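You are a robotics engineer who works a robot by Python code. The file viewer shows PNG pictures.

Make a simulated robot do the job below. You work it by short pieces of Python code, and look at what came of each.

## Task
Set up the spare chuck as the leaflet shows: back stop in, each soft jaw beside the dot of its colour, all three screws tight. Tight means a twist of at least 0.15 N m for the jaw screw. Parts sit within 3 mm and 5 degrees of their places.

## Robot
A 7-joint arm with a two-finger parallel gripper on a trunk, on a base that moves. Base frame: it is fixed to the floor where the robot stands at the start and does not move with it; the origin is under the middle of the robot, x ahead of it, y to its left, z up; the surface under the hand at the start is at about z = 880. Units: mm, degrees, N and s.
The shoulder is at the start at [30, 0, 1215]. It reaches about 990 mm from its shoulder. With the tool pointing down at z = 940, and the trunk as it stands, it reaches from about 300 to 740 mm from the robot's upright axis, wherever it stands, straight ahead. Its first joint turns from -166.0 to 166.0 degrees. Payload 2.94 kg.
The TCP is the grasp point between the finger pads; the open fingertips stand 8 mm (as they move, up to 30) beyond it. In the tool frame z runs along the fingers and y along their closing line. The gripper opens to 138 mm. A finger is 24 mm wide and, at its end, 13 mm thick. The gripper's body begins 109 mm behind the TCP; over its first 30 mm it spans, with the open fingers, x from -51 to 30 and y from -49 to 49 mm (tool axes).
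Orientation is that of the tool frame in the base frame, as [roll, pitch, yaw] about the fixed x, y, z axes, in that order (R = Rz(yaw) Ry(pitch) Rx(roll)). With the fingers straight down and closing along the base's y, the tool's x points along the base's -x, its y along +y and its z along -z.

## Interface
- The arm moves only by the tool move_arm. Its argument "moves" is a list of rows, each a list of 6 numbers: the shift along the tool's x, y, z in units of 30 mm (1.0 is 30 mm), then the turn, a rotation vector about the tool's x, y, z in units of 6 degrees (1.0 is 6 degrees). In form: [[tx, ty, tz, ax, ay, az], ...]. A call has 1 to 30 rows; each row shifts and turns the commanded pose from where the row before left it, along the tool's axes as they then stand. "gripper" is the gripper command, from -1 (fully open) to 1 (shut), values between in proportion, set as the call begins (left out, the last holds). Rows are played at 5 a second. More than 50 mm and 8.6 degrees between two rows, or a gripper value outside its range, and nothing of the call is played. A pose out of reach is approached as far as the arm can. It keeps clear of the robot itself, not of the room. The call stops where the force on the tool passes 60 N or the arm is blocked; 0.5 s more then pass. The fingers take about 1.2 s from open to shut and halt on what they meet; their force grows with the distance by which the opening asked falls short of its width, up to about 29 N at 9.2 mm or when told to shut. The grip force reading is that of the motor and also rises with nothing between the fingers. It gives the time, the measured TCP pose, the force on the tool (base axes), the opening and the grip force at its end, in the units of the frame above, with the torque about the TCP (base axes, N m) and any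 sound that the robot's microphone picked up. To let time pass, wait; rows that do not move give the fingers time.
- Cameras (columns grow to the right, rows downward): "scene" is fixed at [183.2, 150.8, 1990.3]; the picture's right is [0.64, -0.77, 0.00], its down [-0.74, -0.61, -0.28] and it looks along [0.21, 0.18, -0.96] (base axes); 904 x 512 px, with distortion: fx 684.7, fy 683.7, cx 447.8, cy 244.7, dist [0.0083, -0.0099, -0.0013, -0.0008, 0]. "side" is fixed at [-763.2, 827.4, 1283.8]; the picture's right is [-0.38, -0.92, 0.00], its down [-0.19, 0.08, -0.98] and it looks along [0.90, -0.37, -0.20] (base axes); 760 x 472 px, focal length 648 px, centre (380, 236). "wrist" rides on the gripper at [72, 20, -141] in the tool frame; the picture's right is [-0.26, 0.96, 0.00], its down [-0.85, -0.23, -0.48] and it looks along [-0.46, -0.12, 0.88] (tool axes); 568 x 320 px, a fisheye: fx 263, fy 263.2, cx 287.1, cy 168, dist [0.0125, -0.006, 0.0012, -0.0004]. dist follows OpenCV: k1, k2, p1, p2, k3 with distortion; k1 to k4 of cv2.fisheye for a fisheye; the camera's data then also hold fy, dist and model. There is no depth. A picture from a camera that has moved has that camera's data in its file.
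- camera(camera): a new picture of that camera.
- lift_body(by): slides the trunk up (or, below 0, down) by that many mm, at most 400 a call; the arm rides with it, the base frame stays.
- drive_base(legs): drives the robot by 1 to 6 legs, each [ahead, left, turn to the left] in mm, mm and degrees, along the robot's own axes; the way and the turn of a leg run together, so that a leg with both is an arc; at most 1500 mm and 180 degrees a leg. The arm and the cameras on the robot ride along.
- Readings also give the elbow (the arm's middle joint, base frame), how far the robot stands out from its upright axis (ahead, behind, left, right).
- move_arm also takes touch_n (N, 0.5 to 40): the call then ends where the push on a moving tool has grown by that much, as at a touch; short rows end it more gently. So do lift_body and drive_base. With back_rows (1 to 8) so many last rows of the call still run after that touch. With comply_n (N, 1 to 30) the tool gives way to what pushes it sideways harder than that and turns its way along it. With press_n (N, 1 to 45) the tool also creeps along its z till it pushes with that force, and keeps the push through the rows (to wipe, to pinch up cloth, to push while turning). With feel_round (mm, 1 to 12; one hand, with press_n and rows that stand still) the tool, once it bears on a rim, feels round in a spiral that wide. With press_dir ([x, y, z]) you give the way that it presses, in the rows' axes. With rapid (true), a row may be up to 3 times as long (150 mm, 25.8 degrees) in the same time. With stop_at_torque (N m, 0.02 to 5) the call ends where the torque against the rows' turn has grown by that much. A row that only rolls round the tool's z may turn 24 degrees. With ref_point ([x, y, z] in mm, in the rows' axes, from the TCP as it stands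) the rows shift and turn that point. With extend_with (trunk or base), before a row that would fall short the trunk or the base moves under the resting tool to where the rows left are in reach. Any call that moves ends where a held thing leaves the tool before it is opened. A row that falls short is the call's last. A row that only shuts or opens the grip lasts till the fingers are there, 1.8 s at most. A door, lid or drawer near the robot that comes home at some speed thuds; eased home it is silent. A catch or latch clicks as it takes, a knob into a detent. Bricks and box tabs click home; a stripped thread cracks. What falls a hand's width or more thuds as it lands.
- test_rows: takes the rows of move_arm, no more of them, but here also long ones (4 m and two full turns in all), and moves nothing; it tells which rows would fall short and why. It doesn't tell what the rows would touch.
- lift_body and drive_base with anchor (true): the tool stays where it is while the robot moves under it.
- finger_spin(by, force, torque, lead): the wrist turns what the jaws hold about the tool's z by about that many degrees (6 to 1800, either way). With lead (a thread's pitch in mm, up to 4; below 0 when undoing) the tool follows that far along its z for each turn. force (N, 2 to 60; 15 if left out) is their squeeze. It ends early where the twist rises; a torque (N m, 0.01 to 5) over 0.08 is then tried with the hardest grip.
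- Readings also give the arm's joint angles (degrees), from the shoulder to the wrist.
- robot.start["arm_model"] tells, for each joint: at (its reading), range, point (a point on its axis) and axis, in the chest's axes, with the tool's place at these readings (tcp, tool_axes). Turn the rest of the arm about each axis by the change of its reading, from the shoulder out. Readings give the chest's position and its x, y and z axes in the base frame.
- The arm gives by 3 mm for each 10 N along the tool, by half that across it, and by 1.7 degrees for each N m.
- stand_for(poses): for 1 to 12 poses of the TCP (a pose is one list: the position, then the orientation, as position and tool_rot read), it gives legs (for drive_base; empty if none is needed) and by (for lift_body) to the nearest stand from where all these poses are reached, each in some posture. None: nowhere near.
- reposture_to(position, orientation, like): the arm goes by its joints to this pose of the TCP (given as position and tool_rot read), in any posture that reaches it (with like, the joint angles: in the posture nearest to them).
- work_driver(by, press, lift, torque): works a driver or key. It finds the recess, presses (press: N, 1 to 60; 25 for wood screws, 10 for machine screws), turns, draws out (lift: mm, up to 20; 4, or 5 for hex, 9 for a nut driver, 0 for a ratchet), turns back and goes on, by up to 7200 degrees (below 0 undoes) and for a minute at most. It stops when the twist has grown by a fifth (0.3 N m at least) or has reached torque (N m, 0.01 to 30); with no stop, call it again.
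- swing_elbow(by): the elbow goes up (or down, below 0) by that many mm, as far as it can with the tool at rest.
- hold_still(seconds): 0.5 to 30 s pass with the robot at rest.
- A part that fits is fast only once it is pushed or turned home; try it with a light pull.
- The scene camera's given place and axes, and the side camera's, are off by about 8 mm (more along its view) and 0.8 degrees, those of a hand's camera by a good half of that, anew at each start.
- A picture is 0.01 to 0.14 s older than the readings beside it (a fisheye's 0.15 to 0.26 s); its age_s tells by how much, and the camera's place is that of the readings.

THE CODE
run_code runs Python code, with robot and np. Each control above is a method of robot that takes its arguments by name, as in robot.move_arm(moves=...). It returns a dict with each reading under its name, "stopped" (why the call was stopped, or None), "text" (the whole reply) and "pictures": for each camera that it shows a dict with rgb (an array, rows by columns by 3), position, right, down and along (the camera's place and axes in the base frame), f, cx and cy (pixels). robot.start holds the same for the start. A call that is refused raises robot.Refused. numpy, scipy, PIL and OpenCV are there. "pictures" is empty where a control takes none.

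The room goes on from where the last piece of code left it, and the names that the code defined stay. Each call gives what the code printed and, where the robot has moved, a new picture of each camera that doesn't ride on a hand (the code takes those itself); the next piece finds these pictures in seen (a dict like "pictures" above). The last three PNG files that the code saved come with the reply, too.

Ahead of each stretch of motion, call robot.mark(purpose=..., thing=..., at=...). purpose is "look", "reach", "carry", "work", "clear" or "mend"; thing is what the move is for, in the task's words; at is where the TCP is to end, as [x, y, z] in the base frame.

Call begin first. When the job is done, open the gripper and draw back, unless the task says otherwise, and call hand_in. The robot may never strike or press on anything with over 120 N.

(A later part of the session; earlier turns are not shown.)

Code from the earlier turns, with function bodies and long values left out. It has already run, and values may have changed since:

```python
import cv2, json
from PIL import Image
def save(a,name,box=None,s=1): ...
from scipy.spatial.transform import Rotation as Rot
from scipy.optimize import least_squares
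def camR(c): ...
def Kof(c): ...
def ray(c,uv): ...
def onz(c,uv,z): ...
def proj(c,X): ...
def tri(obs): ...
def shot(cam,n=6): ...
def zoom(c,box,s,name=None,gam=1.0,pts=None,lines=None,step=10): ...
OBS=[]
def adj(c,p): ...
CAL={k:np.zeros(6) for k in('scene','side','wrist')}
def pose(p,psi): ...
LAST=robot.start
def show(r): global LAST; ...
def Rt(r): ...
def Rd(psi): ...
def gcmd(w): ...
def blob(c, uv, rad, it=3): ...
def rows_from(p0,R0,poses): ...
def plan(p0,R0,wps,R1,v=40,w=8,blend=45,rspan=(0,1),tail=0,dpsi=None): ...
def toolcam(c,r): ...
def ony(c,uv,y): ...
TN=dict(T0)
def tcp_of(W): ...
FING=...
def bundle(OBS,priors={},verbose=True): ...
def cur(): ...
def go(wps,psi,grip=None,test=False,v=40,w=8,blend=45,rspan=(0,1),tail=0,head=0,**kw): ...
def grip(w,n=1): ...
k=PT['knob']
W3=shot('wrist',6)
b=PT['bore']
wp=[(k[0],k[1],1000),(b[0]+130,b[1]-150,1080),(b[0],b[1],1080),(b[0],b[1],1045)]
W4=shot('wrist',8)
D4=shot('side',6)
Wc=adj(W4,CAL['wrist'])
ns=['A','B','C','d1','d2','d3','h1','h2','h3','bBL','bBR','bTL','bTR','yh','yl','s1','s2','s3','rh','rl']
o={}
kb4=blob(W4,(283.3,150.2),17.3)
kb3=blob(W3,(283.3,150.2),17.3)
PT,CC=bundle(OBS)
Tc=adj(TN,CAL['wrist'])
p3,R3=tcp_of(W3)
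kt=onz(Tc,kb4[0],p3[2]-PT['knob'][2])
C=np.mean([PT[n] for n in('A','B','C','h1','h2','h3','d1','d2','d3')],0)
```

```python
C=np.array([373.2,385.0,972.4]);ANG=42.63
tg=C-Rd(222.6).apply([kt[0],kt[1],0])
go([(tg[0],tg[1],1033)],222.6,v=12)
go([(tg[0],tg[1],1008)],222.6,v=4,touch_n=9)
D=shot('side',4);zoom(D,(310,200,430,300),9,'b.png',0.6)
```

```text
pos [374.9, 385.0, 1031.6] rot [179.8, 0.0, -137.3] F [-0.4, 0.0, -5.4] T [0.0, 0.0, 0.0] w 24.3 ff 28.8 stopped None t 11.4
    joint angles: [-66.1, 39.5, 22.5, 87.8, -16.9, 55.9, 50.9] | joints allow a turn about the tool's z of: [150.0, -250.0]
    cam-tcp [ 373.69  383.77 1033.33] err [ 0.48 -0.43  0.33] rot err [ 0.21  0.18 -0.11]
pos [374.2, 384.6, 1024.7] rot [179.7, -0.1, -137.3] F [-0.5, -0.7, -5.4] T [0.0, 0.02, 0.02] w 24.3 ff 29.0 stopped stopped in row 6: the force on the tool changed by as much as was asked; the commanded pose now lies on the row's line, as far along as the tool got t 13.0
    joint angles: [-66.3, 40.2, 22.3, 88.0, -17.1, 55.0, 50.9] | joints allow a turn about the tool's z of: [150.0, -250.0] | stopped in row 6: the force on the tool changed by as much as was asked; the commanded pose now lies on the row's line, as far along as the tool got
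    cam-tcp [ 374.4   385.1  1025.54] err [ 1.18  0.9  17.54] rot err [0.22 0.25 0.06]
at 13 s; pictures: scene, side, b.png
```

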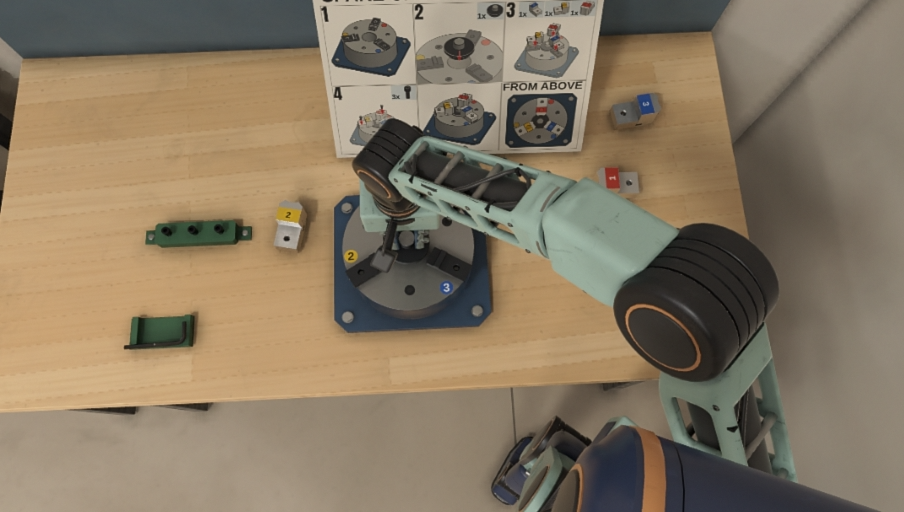

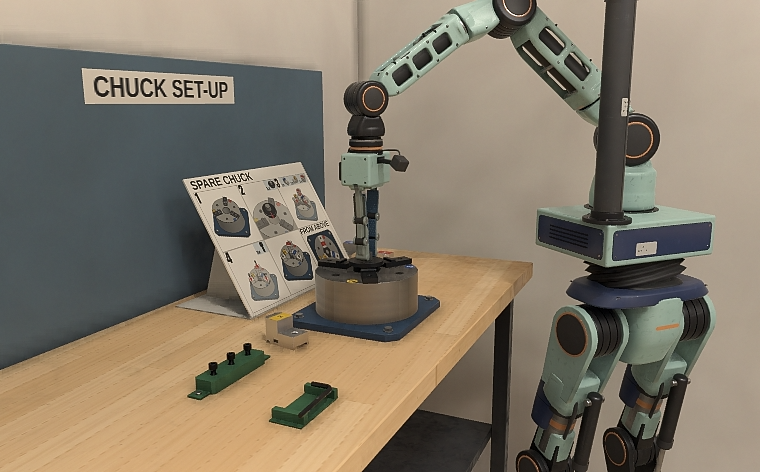

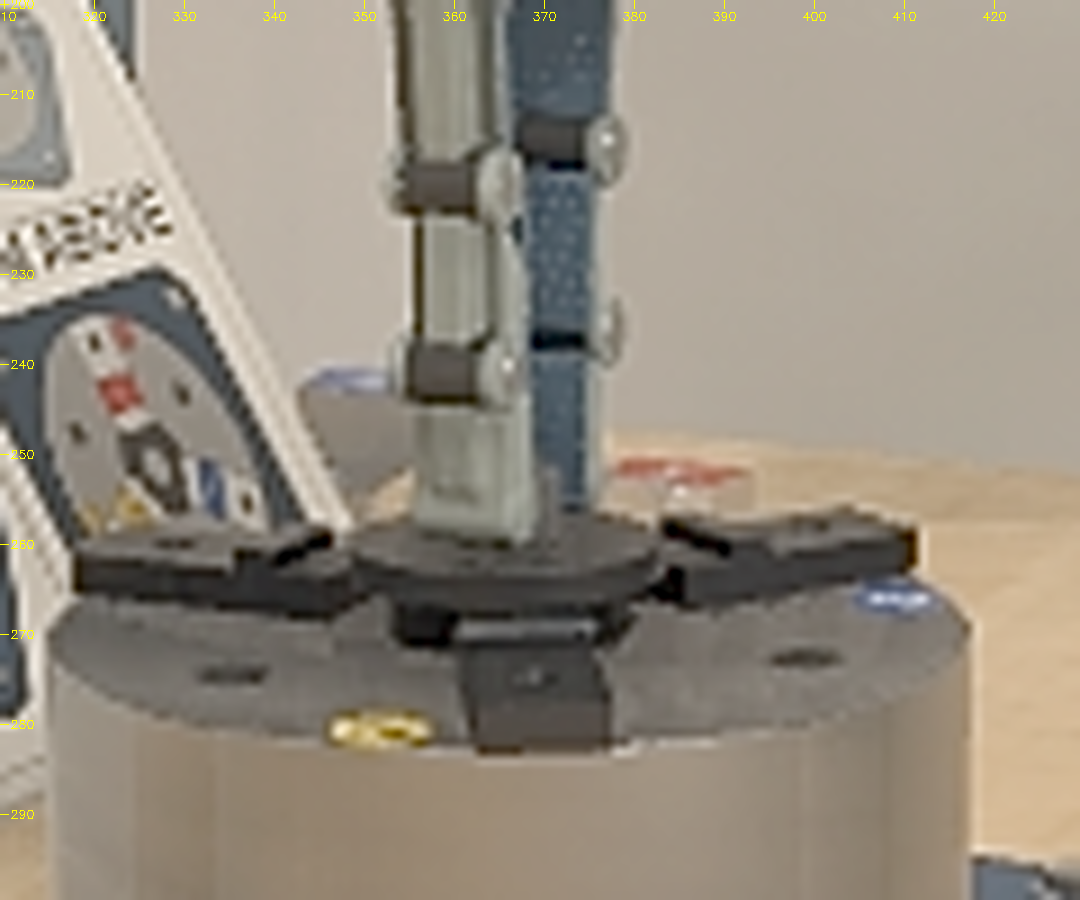

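```python
def circ(c,r,n=40,a0=0,a1=360):
    a=np.radians(np.linspace(a0,a1,n,endpoint=False)); u=np.c_[np.cos(a),np.sin(a),0*a]
    return np.c_[np.array(c)+r*u,np.c_[-np.sin(a),np.cos(a),0*a]]
def seg(a,b,n=None,m=1.5):
    a=np.array(a,float);b=np.array(b,float);L=np.linalg.norm(b-a);d=(b-a)/L
    n=n or max(2,int(L/1.5)); s=np.linspace(m,L-m,n)
    return np.c_[a+s[:,None]*d,np.tile(d,(n,1))]
def xf(E,p,R): return np.c_[R.apply(E[:,:3])+p,R.apply(E[:,3:])]
def Rz(a): return Rot.from_euler('z',a,degrees=True)
def hullmask(m,c,X,grow=3):
    uv=proj(c,np.array(X,float)); h=cv2.convexHull(np.round(uv).astype(np.int32)); cv2.fillConvexPoly(m,h,1); 
    if grow: cv2.polylines(m,[h],True,1,2*grow)
    return m
def box(x,y,z): return np.array([[a,b,c] for a in x for b in y for c in z],float)
def fingermask(w):
    Tc=adj(TN,CAL['wrist']); m=np.zeros((320,568),np.uint8)
    for s in(1,-1):
        hullmask(m,Tc,box((-12,12),(s*w/2,s*(w/2+14)),(0,30)),2)
        hullmask(m,Tc,box((-16,16),(s*(w/2+5),s*(w/2+24)),(-12,4)),2)
        hullmask(m,Tc,box((-12,14),(s*w/2,s*(w/2+20)),(-45,0)),2)
        hullmask(m,Tc,box((-16,17),(s*(w/2+5),s*(w/2+28)),(-55,-35)),2)
        hullmask(m,Tc,np.r_[box((-13,14),(s*(w/2+5),s*(w/2+26)),(-45,)),box((-13,14),(s*28,s*50),(-110,))],2)
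    m[275:]=1
    return m
def edgefit(cs,model,p0,sig,masks=None,rngs=(3,2,1.2),thr=4,verbose=True):
    if isinstance(cs,dict): cs=[cs];masks=[masks];mod=lambda p:[model(p)]
    else: mod=model
    p0=np.array(p0,float);p=p0.copy();G=[(255*(c['rgb']/255.)**.7).astype(np.float32) for c in cs]
    for rng in rngs:
        dat=[]
        for c,g,E,mask in zip(cs,G,mod(p),masks):
            uv=proj(c,E[:,:3]);t=proj(c,E[:,:3]+.2*E[:,3:])-uv;t/=np.linalg.norm(t,axis=1)[:,None];nn=np.c_[-t[:,1],t[:,0]]
            s=np.arange(-rng,rng+.01,.1);q=uv[:,None]+s[None,:,None]*nn[:,None]
            f=lambda o:sum(cv2.remap(g,(q[...,0]+o*nn[:,:1]+k*t[:,:1]).astype(np.float32),(q[...,1]+o*nn[:,1:]+k*t[:,1:]).astype(np.float32),cv2.INTER_CUBIC) for k in(-.7,0,.7))/3
            e=np.linalg.norm(f(.6)-f(-.6),axis=2);j=e.argmax(1)
            H,Wd=g.shape[:2]
            ok=(j>0)&(j<len(s)-1)&(e.max(1)>thr)&(uv[:,0]>3)&(uv[:,0]<Wd-4)&(uv[:,1]>3)&(uv[:,1]<H-4)
            if mask is not None: ok&=mask[np.clip(uv[:,1].round().astype(int),0,H-1),np.clip(uv[:,0].round().astype(int),0,Wd-1)]==0
            dat.append((ok,uv+s[j][:,None]*nn,nn))
        def res(p): return np.concatenate([((proj(c,E[:,:3])-m)*nn).sum(1)[ok]/.3 for c,E,(ok,m,nn) in zip(cs,mod(p),dat)]+[(p-p0)/sig])
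        so=least_squares(res,p,loss='cauchy',f_scale=1.2);p=so.x
    r=so.fun[:-len(p)]*.3
    if verbose: print('fit',p,'n',len(r),'inl',(np.abs(r)<.6).sum(),'mad',np.median(np.abs(r)).round(2))
    return p,[(proj(c,E[:,:3])[ok]) for c,E,(ok,m,nn) in zip(cs,mod(p),dat)]
def dots(c,box_,s,name,P,gam=.6):
    a=zoom(c,box_,s,None,gam,step=20)
    for p in P: cv2.circle(a,(int(round((p[0]-box_[0]+.5)*s-.5)),int(round((p[1]-box_[1]+.5)*s-.5))),1,(0,255,0),-1)
    Image.fromarray(a).save(name)
def chuckE(rim=100,rd=7.5,rc=9.5,rA=70.3):
    E=[circ((0,0,0),rim,120)]
    for a in(60,180,300): E.append(circ(Rz(a).apply([rA,0,0]),rd,30))
    for a in(0,120,240): E.append(circ(Rz(a-21.26).apply([88.26,0,0.2]),rc,24))
    return np.vstack(E)
W4c=CC[5]
m=fingermask(24.3)
p,P=edgefit(W4c,lambda p:xf(chuckE(*p[4:7]),C+p[:3],Rz(ANG+p[3])),[0,0,0,0,100,7.5,9.5],[3,3,3,1,2,1,1],m)
W5=shot('wrist',6);W5c=adj(W5,CAL['wrist'])
CE=chuckE(*p[4:7])
p5,P=edgefit(W5c,lambda p:xf(CE,C+p[:3],Rz(ANG+p[3])),[0,0,0,0],[3,3,1,1],m)
kb5=blob(W5,(283.3,150.2),17.3);print(kb5)
pp,RR=tcp_of(W5);print('stop axis',pp+RR.apply(onz(Tc,kb5[0],16.84)+[0,0,39]),'bore',C+p5[:3])
dots(W5,(130,0,450,260),4,'a.png',P[0])
```

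```text
fit [  0.04   0.07   0.35   0.01 100.06   7.85   9.92] n 189 inl 186 mad 0.11
fit [1.01 0.31 1.38 0.05] n 171 inl 165 mad 0.14
((np.float64(283.61), np.float64(150.65)), array([34.01, 35.55]))
stop axis [374.05 386.13 969.71] bore [374.21 385.31 973.78]
at 13 s; pictures: a.png
```

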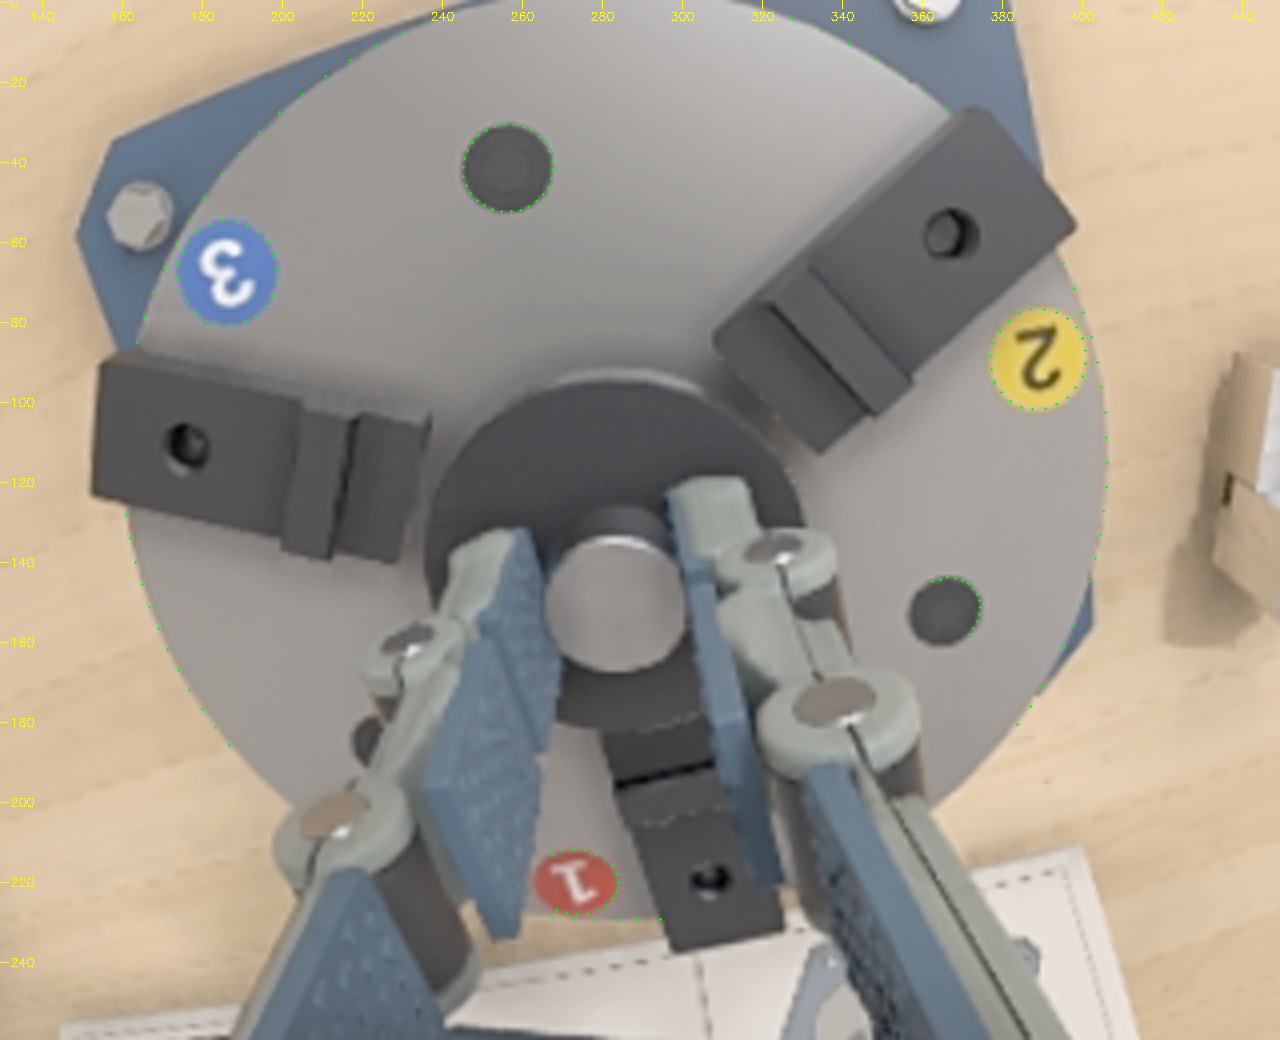

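```python
def rel(d,n=1,dpsi=0):
    R=cur()[1]; return [np.r_[R.inv().apply(np.array(d,float))/30/n,0,0,-dpsi/6/n].tolist()]*n
Z=[0.]*6
r=show(robot.move_arm(moves=rel((0.1,-0.6,0))+[Z]*6,press_n=12))
print(cur()[0])
W6=shot('wrist',6);W6c=adj(W6,CAL['wrist'])
p6,P=edgefit(W6c,lambda p:xf(CE,C+p[:3],Rz(ANG+p[3])),[0,0,0,0],[3,3,1,1],m)
kb6=blob(W6,(283.3,150.2),17.3);print(kb6)
pp,RR=tcp_of(W6);print('stop axis',pp+RR.apply(onz(Tc,kb6[0],16.84)+[0,0,39]),'bore',C+p6[:3])
D=shot('side',4);zoom(D,(310,200,430,300),9,'b.png',0.6)
```

```text
pos [373.6, 383.6, 1012.8] rot [-179.8, 0.1, -137.3] F [0.7, -3.2, 8.1] T [-0.16, 0.01, -0.03] w 24.3 ff 28.8 stopped None t 14.6
    mean force: [0.02, -1.08, 1.89] | joint angles: [-66.9, 41.5, 21.7, 87.9, -17.8, 54.2, 51.5] | joints allow a turn about the tool's z of: [150.0, -250.0]
[ 375.94  384.71 1014.06]
fit [ 2.55  0.06  1.91 -0.09] n 173 inl 170 mad 0.19
((np.float64(283.69), np.float64(150.31)), array([34.21, 35.98]))
stop axis [375.78 385.38 958.22] bore [375.75 385.06 974.31]
at 15 s; pictures: scene, side, b.png
```

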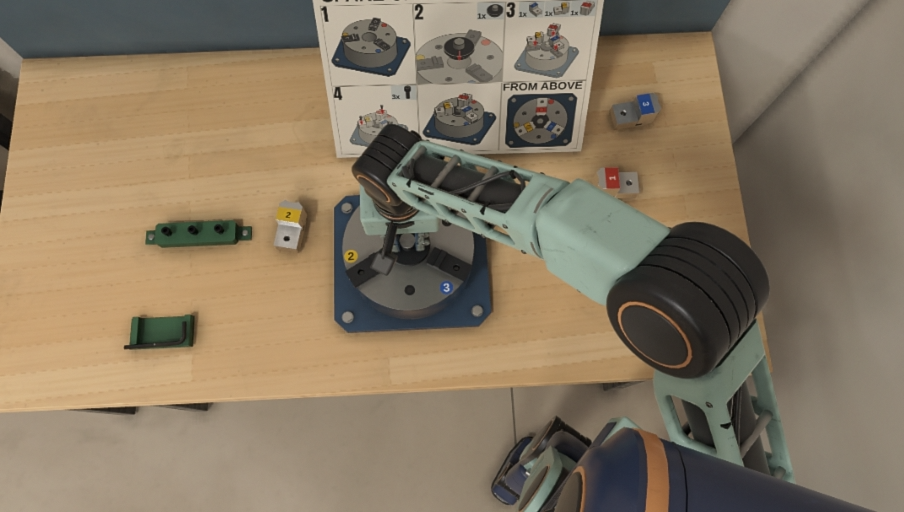

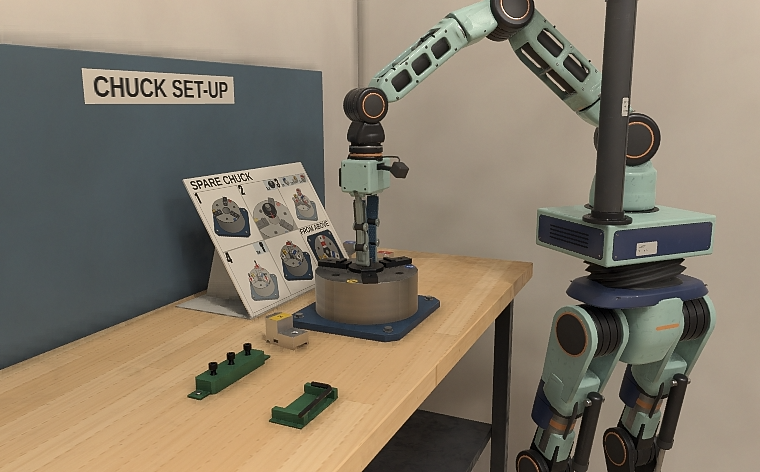

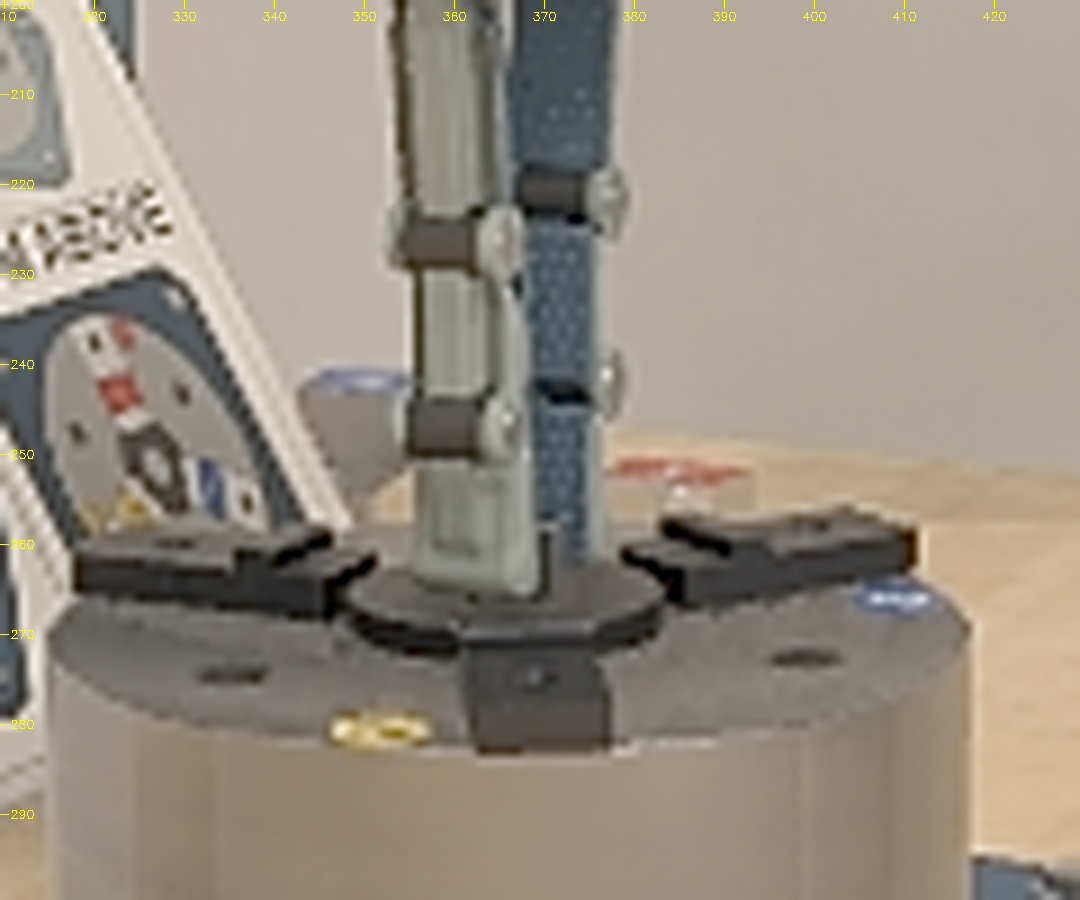

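```python
def jawE(hw=18,xb=-17,xw=22,xl=44,xs=49,xn=56,hn=11,h1=24,h2=46,parts='ltbn'):
    E=[]
    if 'l' in parts: E+=[seg((xb,-hw,h1),(xb,hw,h1)),seg((xb,-hw,h1),(xw,-hw,h1)),seg((xb,hw,h1),(xw,hw,h1))]
    if 't' in parts: E+=[seg((xw,-hw,h2),(xw,hw,h2)),seg((xw,-hw,h2),(xs,-hw,h2)),seg((xw,hw,h2),(xs,hw,h2))]
    if 'b' in parts: E+=[seg((xl,-hw,h2),(xl,hw,h2))]
    if 'n' in parts: E+=[seg((xs,hw,h2),(xn,hn,h2)),seg((xs,-hw,h2),(xn,-hn,h2))]
    return np.vstack(E)
ZT=879.3
def jinit(h,l): d=PT[l]-PT[h]; return [PT[h][0],PT[h][1],np.degrees(np.arctan2(d[1],d[0]))]
J=dict(red=jinit('rh','rl'),blue=jinit('bh','bl'),yel=jinit('yh','yl'));print(J)
def loc(c,uv,z,j): return Rz(-j[2]).apply(onz(c,uv,z)-[j[0],j[1],ZT])
for uv,z in [((440.7,90.3),903.3),((464.6,91.6),903.3),((437.5,118.3),903.3),((460.6,119.4),903.3),((445.4,125.7),925.3),((469.7,126),925.3),((442,143.5),925.3),((466,142.7),925.3),((441.6,147.3),925.3),((465.2,146.8),925.3),((445,152.7),925.3),((459.8,152.2),925.3),((453,151),925.3)]:
    print(loc(CC[5],uv,z,J['yel']))
print()
for uv,z in [((458.7,90),903.8),((476.3,113),903.8),((478,63.5),903.8),((496,87.5),903.8),((492.3,66.5),925.8),((510,93),925.8),((504,50),925.8),((521,77),925.8),((507,45),925.8),((514,46),925.8),((523.5,62),925.8)]:
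    print(loc(CC[4],uv,z,J['red']))
def md(p):
    E=jawE(*p[4:13])
    return [xf(E,[J['yel'][0],J['yel'][1],ZT+p[0]],Rz(J['yel'][2]+p[1])),xf(E,[J['red'][0],J['red'][1],ZT+p[2]],Rz(J['red'][2]+p[3]))]
pj,P=edgefit([CC[5],CC[4]],md,[0,0,.5,0,18,-17,22,44,49,56,11,24,46],[.3,2,.3,2,2,2,2,2,2,2,2,1,1],[None,None])
dots(CC[5],(410,65,490,165),10,'a.png',P[0]);dots(CC[4],(440,35,540,125),10,'b.png',P[1])
def masterE(hw=13,r0=38,r1=100,t0=52,t1=61,h=10,ht=4,rh=82.2,rr=4.8):
    return np.vstack([seg((r0,-hw,h),(r0,hw,h)),seg((r1,-hw,h),(r1,hw,h)),seg((t1+2,-hw,h),(r1,-hw,h)),seg((t1+2,hw,h),(r1,hw,h)),circ((rh,0,h),rr,16)])
jj=[C[0],C[1],ANG+120]
for uv,z in [((369.5,30),982.4),((390.8,56.5),982.4),((307.3,82.8),982.4),((332,108.8),982.4),((321,74.3),986.4),((344.7,100.8),986.4),((353.5,92.5),986.4),((329.5,66),986.4)]: print(loc(CC[5],uv,z,jj))
```

```text
{'red': [np.float64(706.2309791824309), np.float64(188.82667782977316), np.float64(130.6988178299379)], 'blue': [np.float64(804.8718708421894), np.float64(271.42379846592945), np.float64(-40.32327693019949)], 'yel': [np.float64(267.79088460095124), np.float64(560.2490974925979), np.float64(30.70155719262582)]}
[-14.92 -19.1   24.  ]
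[-15.53  18.38  24.  ]
[ 20.71 -18.23  24.  ]
[21.45 19.11 24.  ]
[ 22.26 -19.42  46.  ]
[22.16 18.66 46.  ]
[ 45.04 -19.54  46.  ]
[44.51 18.46 46.  ]
[ 50.07 -18.99  46.  ]
[50.16 18.71 46.  ]
[ 57.53 -12.02  46.  ]
[57.52 11.72 46.  ]
[55.54  0.07 46.  ]

[-14.22  17.34  24.5 ]
[-14.92 -19.06  24.5 ]
[21.4  17.82 24.5 ]
[ 22.41 -19.74  24.5 ]
[22.22 18.28 46.5 ]
[ 22.82 -20.09  46.5 ]
[44.68 17.97 46.5 ]
[ 45.42 -20.16  46.5 ]
[51.25 18.31 46.5 ]
[58.28 10.48 46.5 ]
[ 58.42 -11.5   46.5 ]
Traceback (most recent call last):
  File "code17", line 21, in <module>
    pj,P=edgefit([CC[5],CC[4]],md,[0,0,.5,0,18,-17,22,44,49,56,11,24,46],[.3,2,.3,2,2,2,2,2,2,2,2,1,1],[None,None])
         ~~~~~~~^^^^^^^^^^^^^^^^^^^^^^^^^^^^^^^^^^^^^^^^^^^^^^^^^^^^^^^^^^^^^^^^^^^^^^^^^^^^^^^^^^^^^^^^^^^^^^^^^^^
  File "code15", line 42, in edgefit
    so=least_squares(res,p,loss='cauchy',f_scale=1.2);p=so.x
  File "code15", line 41, in res
    def res(p): return np.concatenate([((proj(c,E[:,:3])-m)*nn).sum(1)[ok]/.3 for c,E,(ok,m,nn) in zip(cs,mod(p),dat)]+[(p-p0)/sig])
                                         ~~~~~~~~~~~~~~~^~
ValueError: operands could not be broadcast together with shapes (170,2) (172,2)
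at 15 s; pictures: none, as the robot has not moved
```

```python
def jawE(hw=19,xb=-15,xw=22,xl=45,xs=50.5,xn=58,hn=11.5,h1=24,h2=46,parts='ltbn'):
    E=[]
    if 'l' in parts: E+=[seg((xb,-hw,h1),(xb,hw,h1),24),seg((xb,-hw,h1),(xw,-hw,h1),24),seg((xb,hw,h1),(xw,hw,h1),24)]
    if 't' in parts: E+=[seg((xw,-hw,h2),(xw,hw,h2),24),seg((xw,-hw,h2),(xs,-hw,h2),18),seg((xw,hw,h2),(xs,hw,h2),18)]
    if 'b' in parts: E+=[seg((xl,-hw,h2),(xl,hw,h2),24)]
    if 'n' in parts: E+=[seg((xs,hw,h2),(xn,hn,h2),6),seg((xs,-hw,h2),(xn,-hn,h2),6)]
    if 'h' in parts: E+=[circ((0,0,h1),5.5,20)]
    return np.vstack(E)
def md(p):
    E=jawE(*p[6:15])
    return [xf(E,[J['yel'][0],J['yel'][1],ZT+p[0]],Rz(J['yel'][2]+p[1])),xf(E,[J['red'][0]+p[4],J['red'][1]+p[5],ZT+p[2]],Rz(J['red'][2]+p[3]))]
pj,P=edgefit([CC[5],CC[4]],md,[0,0,.5,0,0,0,19,-15,22,45,50.5,58,11.5,24,46],[.3,2,.3,2,1,1,2,2,2,2,2,2,2,1,1],[None,None])
dots(CC[5],(410,65,490,165),10,'a.png',P[0]);dots(CC[4],(440,35,540,125),10,'b.png',P[1])
jj=[C[0],C[1],ANG+120]
for uv,z in [((369.5,30),982.4),((390.8,56.5),982.4),((307.3,82.8),982.4),((332,108.8),982.4),((321,74.3),986.4),((344.7,100.8),986.4),((353.5,92.5),986.4),((329.5,66),986.4)]: print(loc(CC[5],uv,z,jj))
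# cross groove on red's near side
def onside(c,uv,j,y):
    d=Rz(-j[2]).apply(ray(c,uv));o=Rz(-j[2]).apply(c['position']-[j[0],j[1],ZT]);return o+d*(y-o[1])/d[1]
for uv in [(467.8,59.8),(470.6,61),(475.3,53.3),(472.8,52.3),(446,85.5),(477,43.5)]: print('groove',onside(CC[4],uv,J['red'],18.3))
for n in J:
    cs=[CC[0],CC[5] if n=='yel' else CC[4]]
    q,P=edgefit(cs,lambda p:[xf(jawE(parts='tbn' if i==0 else 'ltbn'),[p[0],p[1],ZT+p[3]],Rz(p[2])) for i in range(2)],J[n]+[0.3],[2,2,3,.7],[None,None],rngs=(2,1.5,1.2))
    J[n]=list(q[:3])
```

```text
fit [ -0.13   0.32   1.68  -0.06   0.24  -0.09  18.87 -15.36  22.87  44.6   50.57  58.12  11.63  24.02  45.85] n 335 inl 321 mad 0.2
[102.22  13.25 103.1 ]
[102.13 -13.51 103.1 ]
[ 38.79  15.1  103.1 ]
[ 38.57 -13.7  103.1 ]
[ 50.98  13.48 107.1 ]
[ 50.47 -14.42 107.1 ]
[ 59.96 -14.11 107.1 ]
[ 59.93  13.77 107.1 ]
groove [22.35 18.3   6.45]
groove [21.75 18.3  12.  ]
groove [32.76 18.3  10.65]
groove [33.38 18.3   5.72]
groove [-15.58  18.3    2.82]
groove [46.31 18.3   2.37]
fit [706.67 188.55 131.36   1.77] n 260 inl 178 mad 0.32
fit [804.71 271.83 -40.41   1.85] n 263 inl 249 mad 0.2
fit [267.6  560.04  30.81  -0.03] n 260 inl 216 mad 0.27
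at 15 s; pictures: a.png, b.png
```

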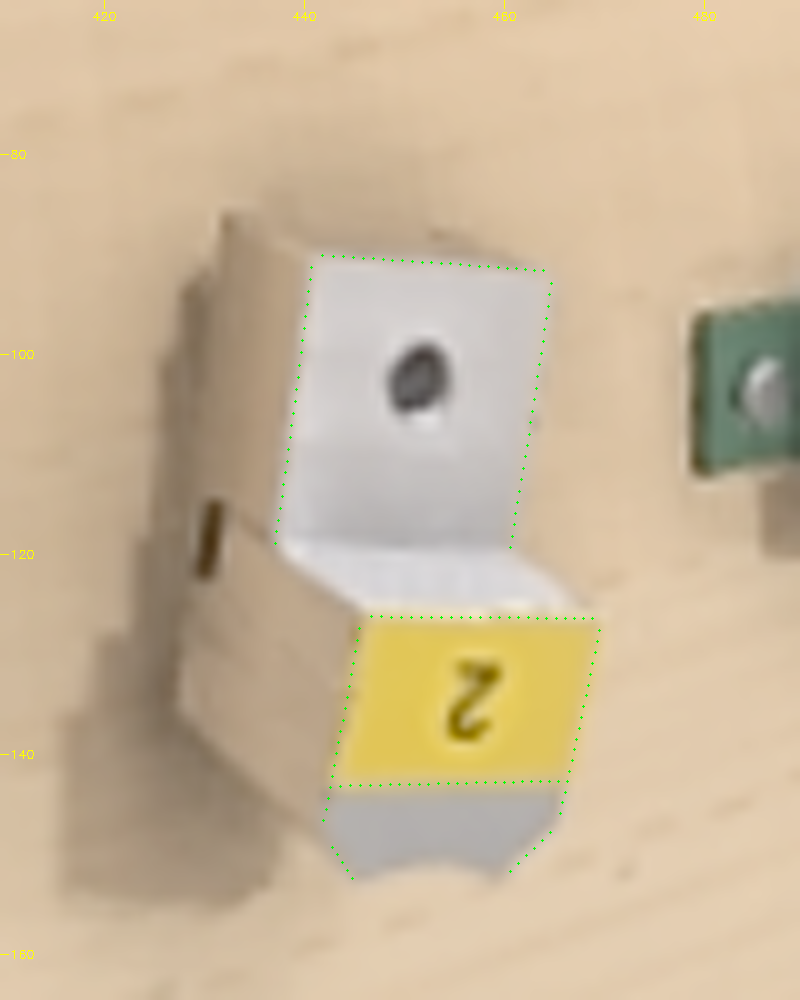

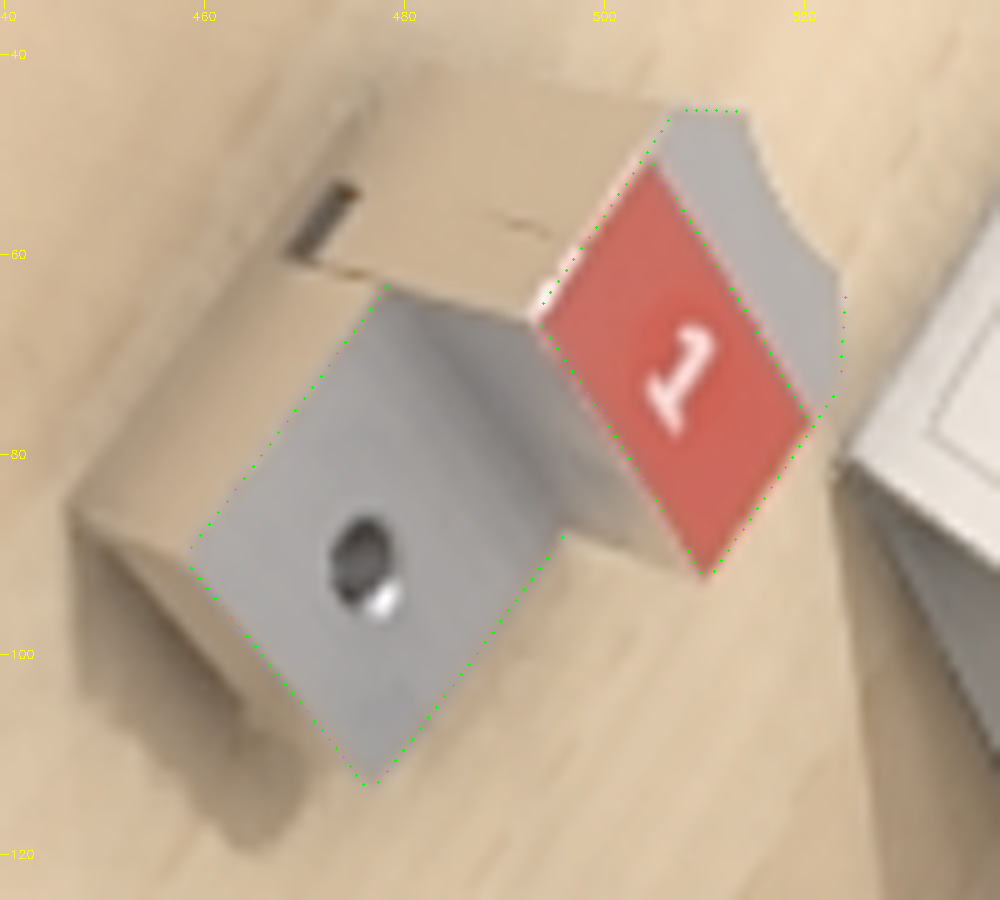

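```python
GX=29.
def jgrip(j,z): return np.r_[np.array(j[:2])+GX*np.array([np.cos(np.radians(j[2])),np.sin(np.radians(j[2]))]),z]
robot.mark(purpose='clear',thing='back stop',at=[C[0],C[1],1075])
grip(36)
g=jgrip(J['red'],928)
robot.mark(purpose='reach',thing='red soft jaw',at=g.tolist())
p=cur()[0]
wp=[(p[0],p[1],1075),(g[0]-60,g[1]+30,1050),(g[0],g[1],1015),(g[0],g[1],980)]
go(wp,J['red'][2],test=True,rspan=(.1,.92))
go(wp,J['red'][2],rspan=(.1,.92))
def seejaw(n,w,name='a.png'):
    W=adj(shot('wrist',5),CAL['wrist'])
    q,P=edgefit(W,lambda p:xf(jawE(xw=22.7,xl=44.7,xb=-15.3,hw=18.9),[p[0],p[1],ZT+p[3]],Rz(p[2])),J[n]+[0.7],[3,3,3,1.5],fingermask(w),rngs=(4,2,1.2))
    dots(W,(180,40,400,240),5,name,P[0]); return q,W
q,W7=seejaw('red',36)
```

```text
pos [373.6, 384.0, 1013.0] rot [-179.8, 0.1, -137.3] F [-0.8, 0.7, -0.7] T [-0.01, -0.01, -0.01] w 35.3 ff 0.0 stopped None t 16.0
    mean force: [-0.13, 0.08, -1.05] | joint angles: [-66.9, 41.3, 21.7, 88.0, -17.8, 54.1, 51.5] | joints allow a turn about the tool's z of: [150.0, -250.0]
17 every row is in reach
pos [687.0, 210.6, 972.3] rot [-179.8, -0.2, 131.6] F [-0.2, 0.1, 0.0] T [-0.02, -0.02, 0.01] w 35.3 ff 0.1 stopped None t 19.7
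    joint angles: [-44.4, 41.9, -1.4, 91.5, 1.6, 46.7, 90.7] | joints allow a turn about the tool's z of: [120.0, -310.0]
    cam-tcp [686.7  211.59 971.77] err [-0.8   1.28 -8.23] rot err [0.13 0.31 0.11]
fit [707.47 189.62 130.28  -3.83] n 117 inl 105 mad 0.21
at 20 s; pictures: scene, side, a.png
```

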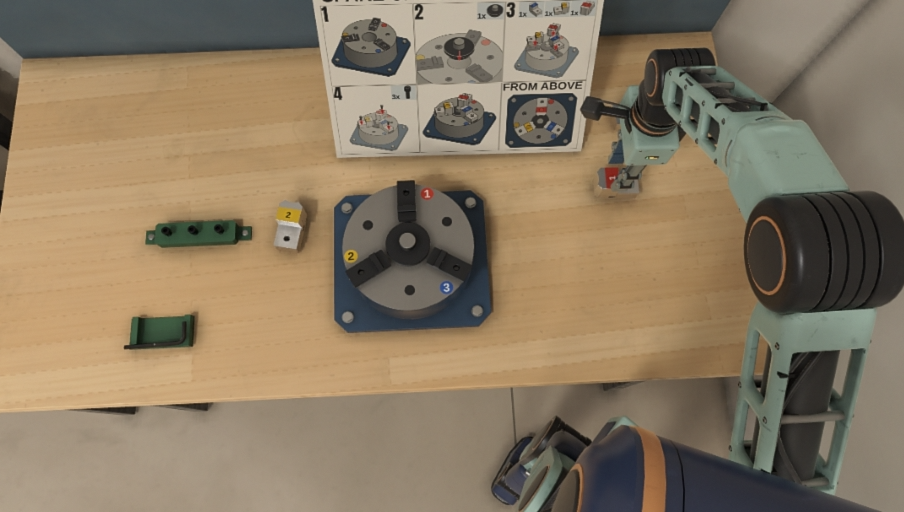

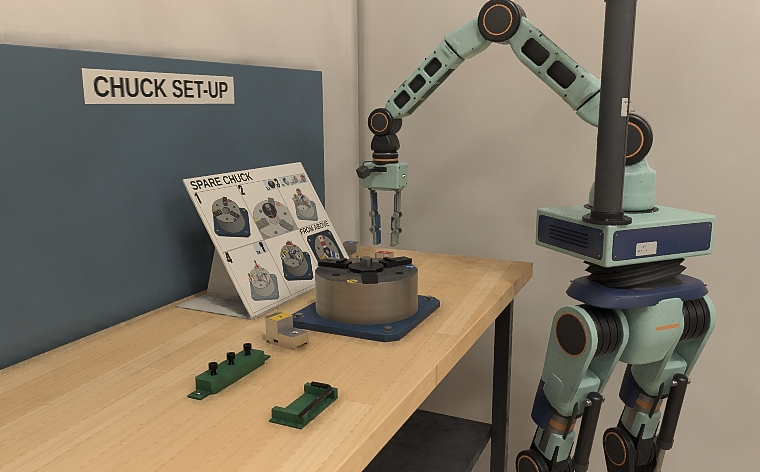

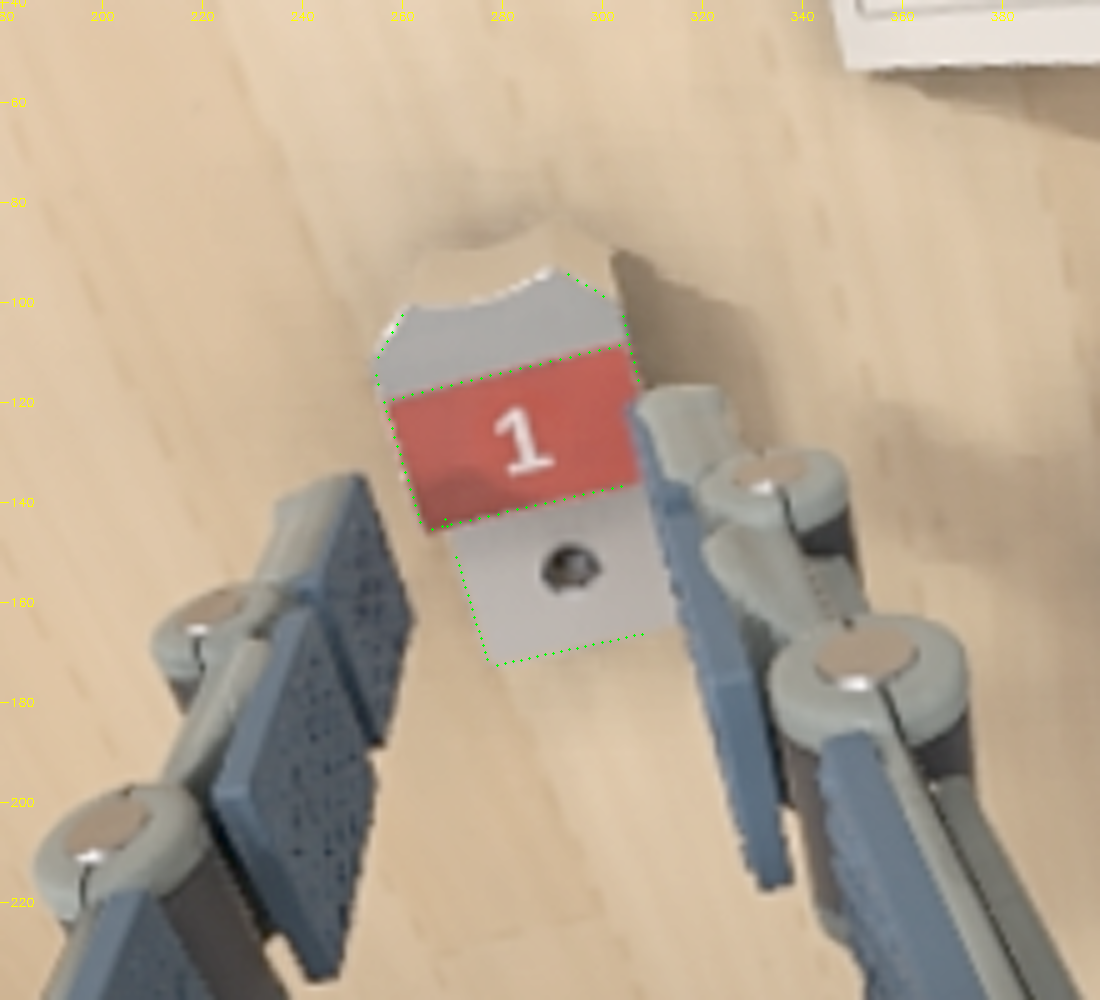

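```python
JE=jawE(xw=22.7,xl=44.7,xb=-15.3,hw=18.8)
def seejaw(n,w,name='a.png',dz=0.5):
    W=adj(shot('wrist',5),CAL['wrist'])
    q,P=edgefit(W,lambda p:xf(JE,[p[0],p[1],ZT+dz],Rz(p[2])),J[n],[3,3,3],fingermask(w),rngs=(4,2,1.5))
    dots(W,(180,40,400,240),5,name,P[0]); return q,W
q,W7=seejaw('red',36)
g=jgrip(q,928);print(g)
go([g],130.6,grip=58,v=20)
grip(0)
PG=(cur()[0]+LAST['position'])/2;print(PG)
W8=adj(shot('wrist',5),CAL['wrist'])
zoom(W8,(180,40,400,240),5,'a.png',.6,step=20)
```

```text
fit [706.96 191.1  130.74] n 122 inl 76 mad 0.4
[688.04 213.07 928.  ]
pos [688.0, 211.4, 927.3] rot [-179.9, 0.1, 130.7] F [-0.4, -1.0, 0.4] T [0.0, 0.04, 0.0] w 58.5 ff 0.0 stopped None t 21.0
    joint angles: [-44.9, 46.6, -1.9, 91.6, 1.8, 41.9, 91.6] | joints allow a turn about the tool's z of: [120.0, -310.0]
    cam-tcp [689.1  210.68 926.73] err [ 1.06 -2.39 -1.27] rot err [-0.08 -0.05  0.03]
pos [688.0, 211.2, 929.4] rot [-179.9, 0.0, 130.7] F [0.2, 0.6, -0.4] T [-0.01, -0.03, 0.05] w 37.9 ff 29.4 stopped None t 21.7
    mean force: [0.06, -0.19, 0.06] | joint angles: [-44.9, 46.5, -1.9, 91.6, 1.9, 42.0, 91.5] | joints allow a turn about the tool's z of: [120.0, -310.0]
[687.5  211.87 929.1 ]
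at 22 s; pictures: scene, side, a.png
```

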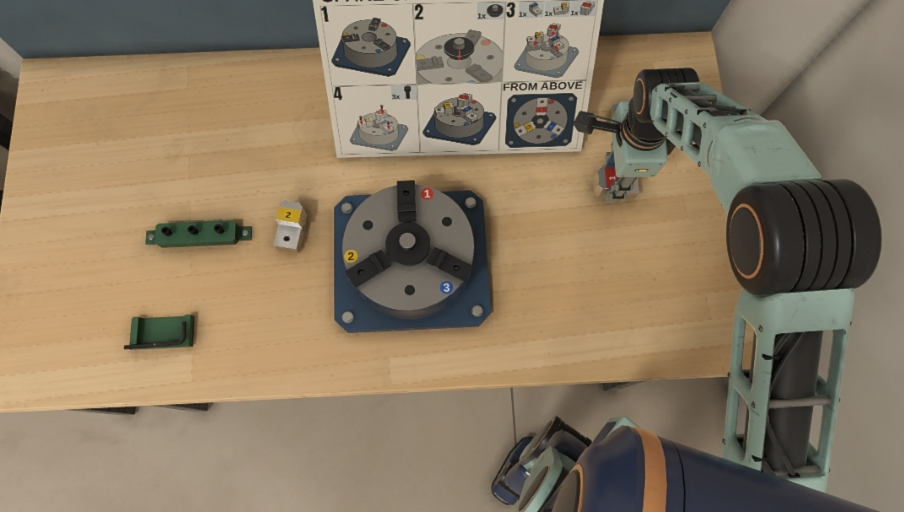

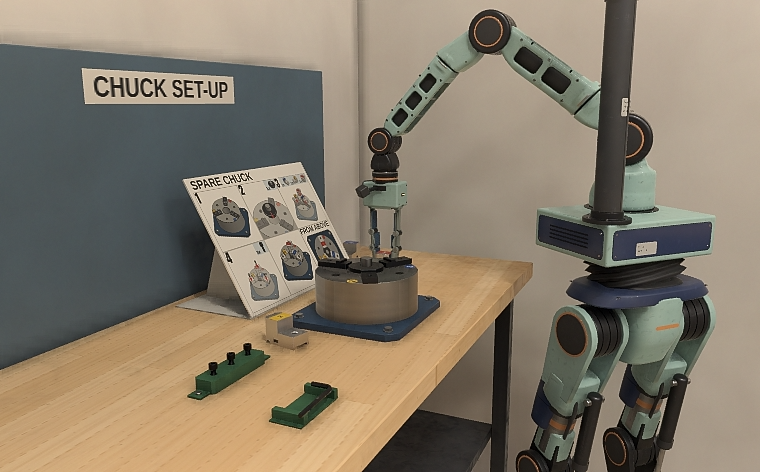

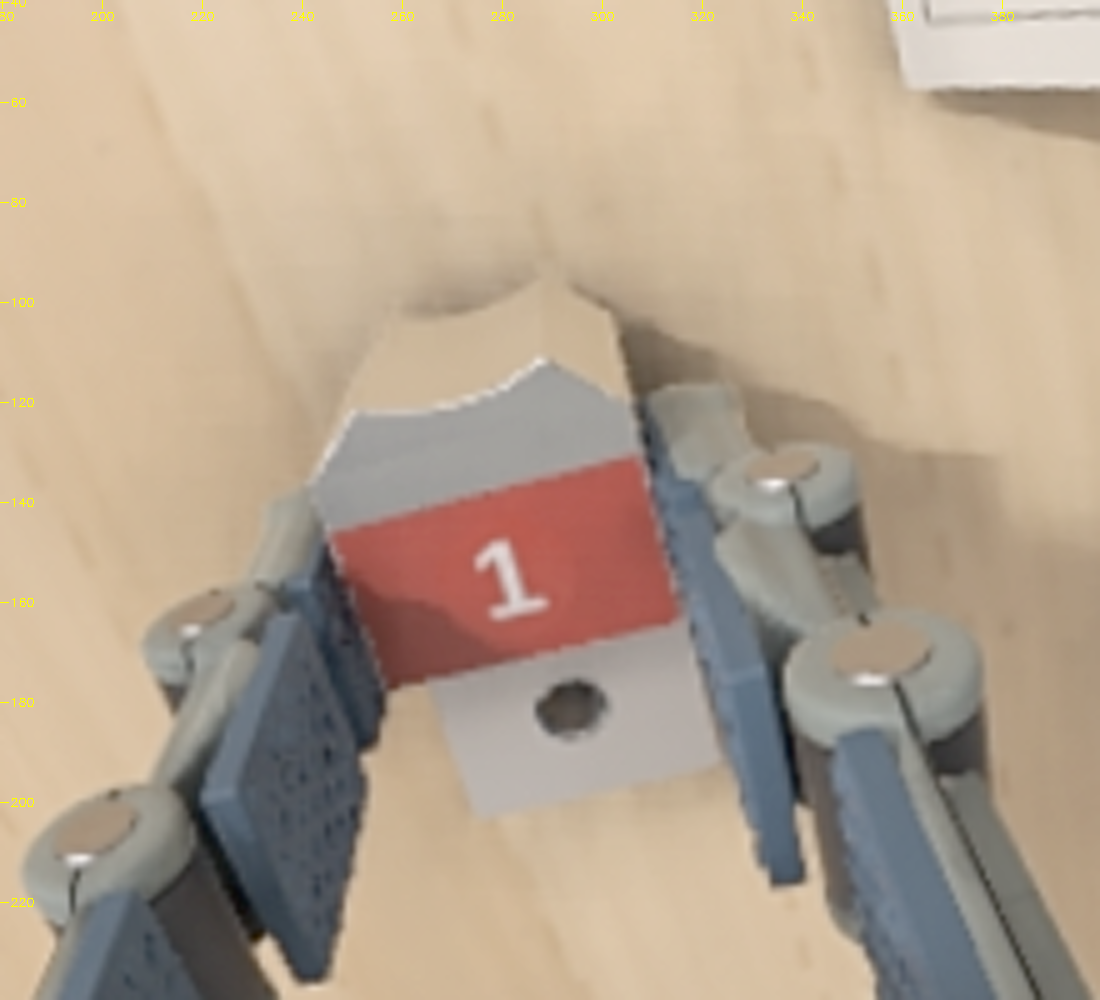

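```python
def seat(k,z,gx=GX): # k: 0 red, 1 yellow, 2 blue
    a=np.radians(ANG+120*k); return np.r_[C[:2]+(82.2-gx)*np.array([np.cos(a),np.sin(a)]),z]
s=seat(0,1026)
robot.mark(purpose='carry',thing='red soft jaw',at=s.tolist())
wp=[(g[0],g[1],1010),(s[0]+110,s[1]-90,1072),(s[0],s[1],1072),(s[0],s[1],1044)]
go(wp,ANG+180,test=True,rspan=(.12,.92))
go(wp,ANG+180,rspan=(.12,.92))
Tc=adj(TN,CAL['wrist'])
RJT=Rot.from_euler('x',180,degrees=True)
def inhand(W,zb,flip=False,name='a.png',free=False,x0=None):
    T=dict(Tc);T['rgb']=W['rgb'];R0=RJT*Rz(180 if flip else 0)
    E=jawE(xw=22.7,xl=44.7,xb=-15.3,hw=18.8,parts='ltbnh')
    f=lambda p:(np.array(p[:3]),Rot.from_rotvec(np.radians([0,p[4],p[3]]))*R0)
    m=np.zeros((320,568),np.uint8);hullmask(m,Tc,box((-14,14),(19,34),(-45,30)),0)
    q,P=edgefit(T,lambda p:xf(E,*f([p[0],p[1],p[2] if free else zb,p[3],p[4] if free else 0])),[x0 or (GX if flip else -GX),0.3,zb,0,0],[3,2,3,2,2],m,rngs=(4,2,1.2))
    dots(T,(180,40,400,240),5,name,P[0]); return f(q)
def chuckfit(W,w,held=None,name='b.png',done=()):
    m=fingermask(w)
    JB=box((-16,59),(-20,20),(0,47))
    if held is not None: hullmask(m,Tc,held[1].apply(JB)+held[0],3)
    for k in done: hullmask(m,W,Rz(ANG+120*k+180).apply(JB)+seat(k,978,0),4)
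    for k in range(3): hullmask(m,W,Rz(ANG+120*k).apply(box((38,103),(-14,14),(0,10)))+C,2)
    q,P=edgefit(W,lambda p:xf(CE,C+p[:3],Rz(ANG+p[3])),[0,0,0,0],[3,3,2,1],m,rngs=(4,2,1.2))
    dots(W,(60,0,520,300),3,name,P[0]); return q
def truepose(W,q):
    W_=dict(W); R=Rot.from_matrix(camR(W)@camR(Tc).T); p=W['position']-R.apply(Tc['position'])
    return C+Rz(-q[3]).apply(p-C-q[:3]),Rz(-q[3])*R
inhand(W8,48.3,free=True);inhand(W8,48.3)
W9=adj(shot('wrist',6),CAL['wrist'])
inhand(W9,48.3,free=True);H=inhand(W9,48.3)
q=chuckfit(W9,38,H)
pt,Rtt=truepose(W9,q);print(pt,Rtt.as_euler('xyz',degrees=True))
print('jaw origin',pt+Rtt.apply(H[0]),(Rtt*H[1]).as_euler('xyz',degrees=True),'want',seat(0,978,0),ANG-180)
```

```text
17 every row is in reach
pos [414.3, 420.9, 1041.8] rot [-179.8, -0.1, -137.7] F [0.9, -0.1, -1.6] T [0.0, 0.01, 0.0] w 37.9 ff 29.3 stopped None t 25.6
    joint angles: [-66.5, 45.1, 19.9, 75.0, -15.8, 62.7, 46.0] | joints allow a turn about the tool's z of: [160.0, -240.0]
    cam-tcp [ 413.83  421.55 1041.83] err [ 1.49  0.52 -2.17] rot err [-0.16 -0.02 -0.41]
fit [-28.04   0.68  46.26  -0.16   0.98] n 131 inl 119 mad 0.17
fit [-29.96   0.19  48.3   -0.39   0.  ] n 135 inl 113 mad 0.26
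fit [-29.19   0.26  48.03   0.01   0.66] n 125 inl 117 mad 0.19
fit [-29.98   0.21  48.3   -0.16   0.  ] n 130 inl 108 mad 0.22
fit [ 1.7  -0.26  0.69 -0.03] n 143 inl 140 mad 0.18
[ 412.11  421.83 1041.14] [-179.87   -0.09 -137.75]
jaw origin [434.18 442.   992.79] [   0.13   -0.09 -137.59] want [433.68 440.67 978.  ] -137.37
at 26 s; pictures: scene, side, a.png, b.png
```

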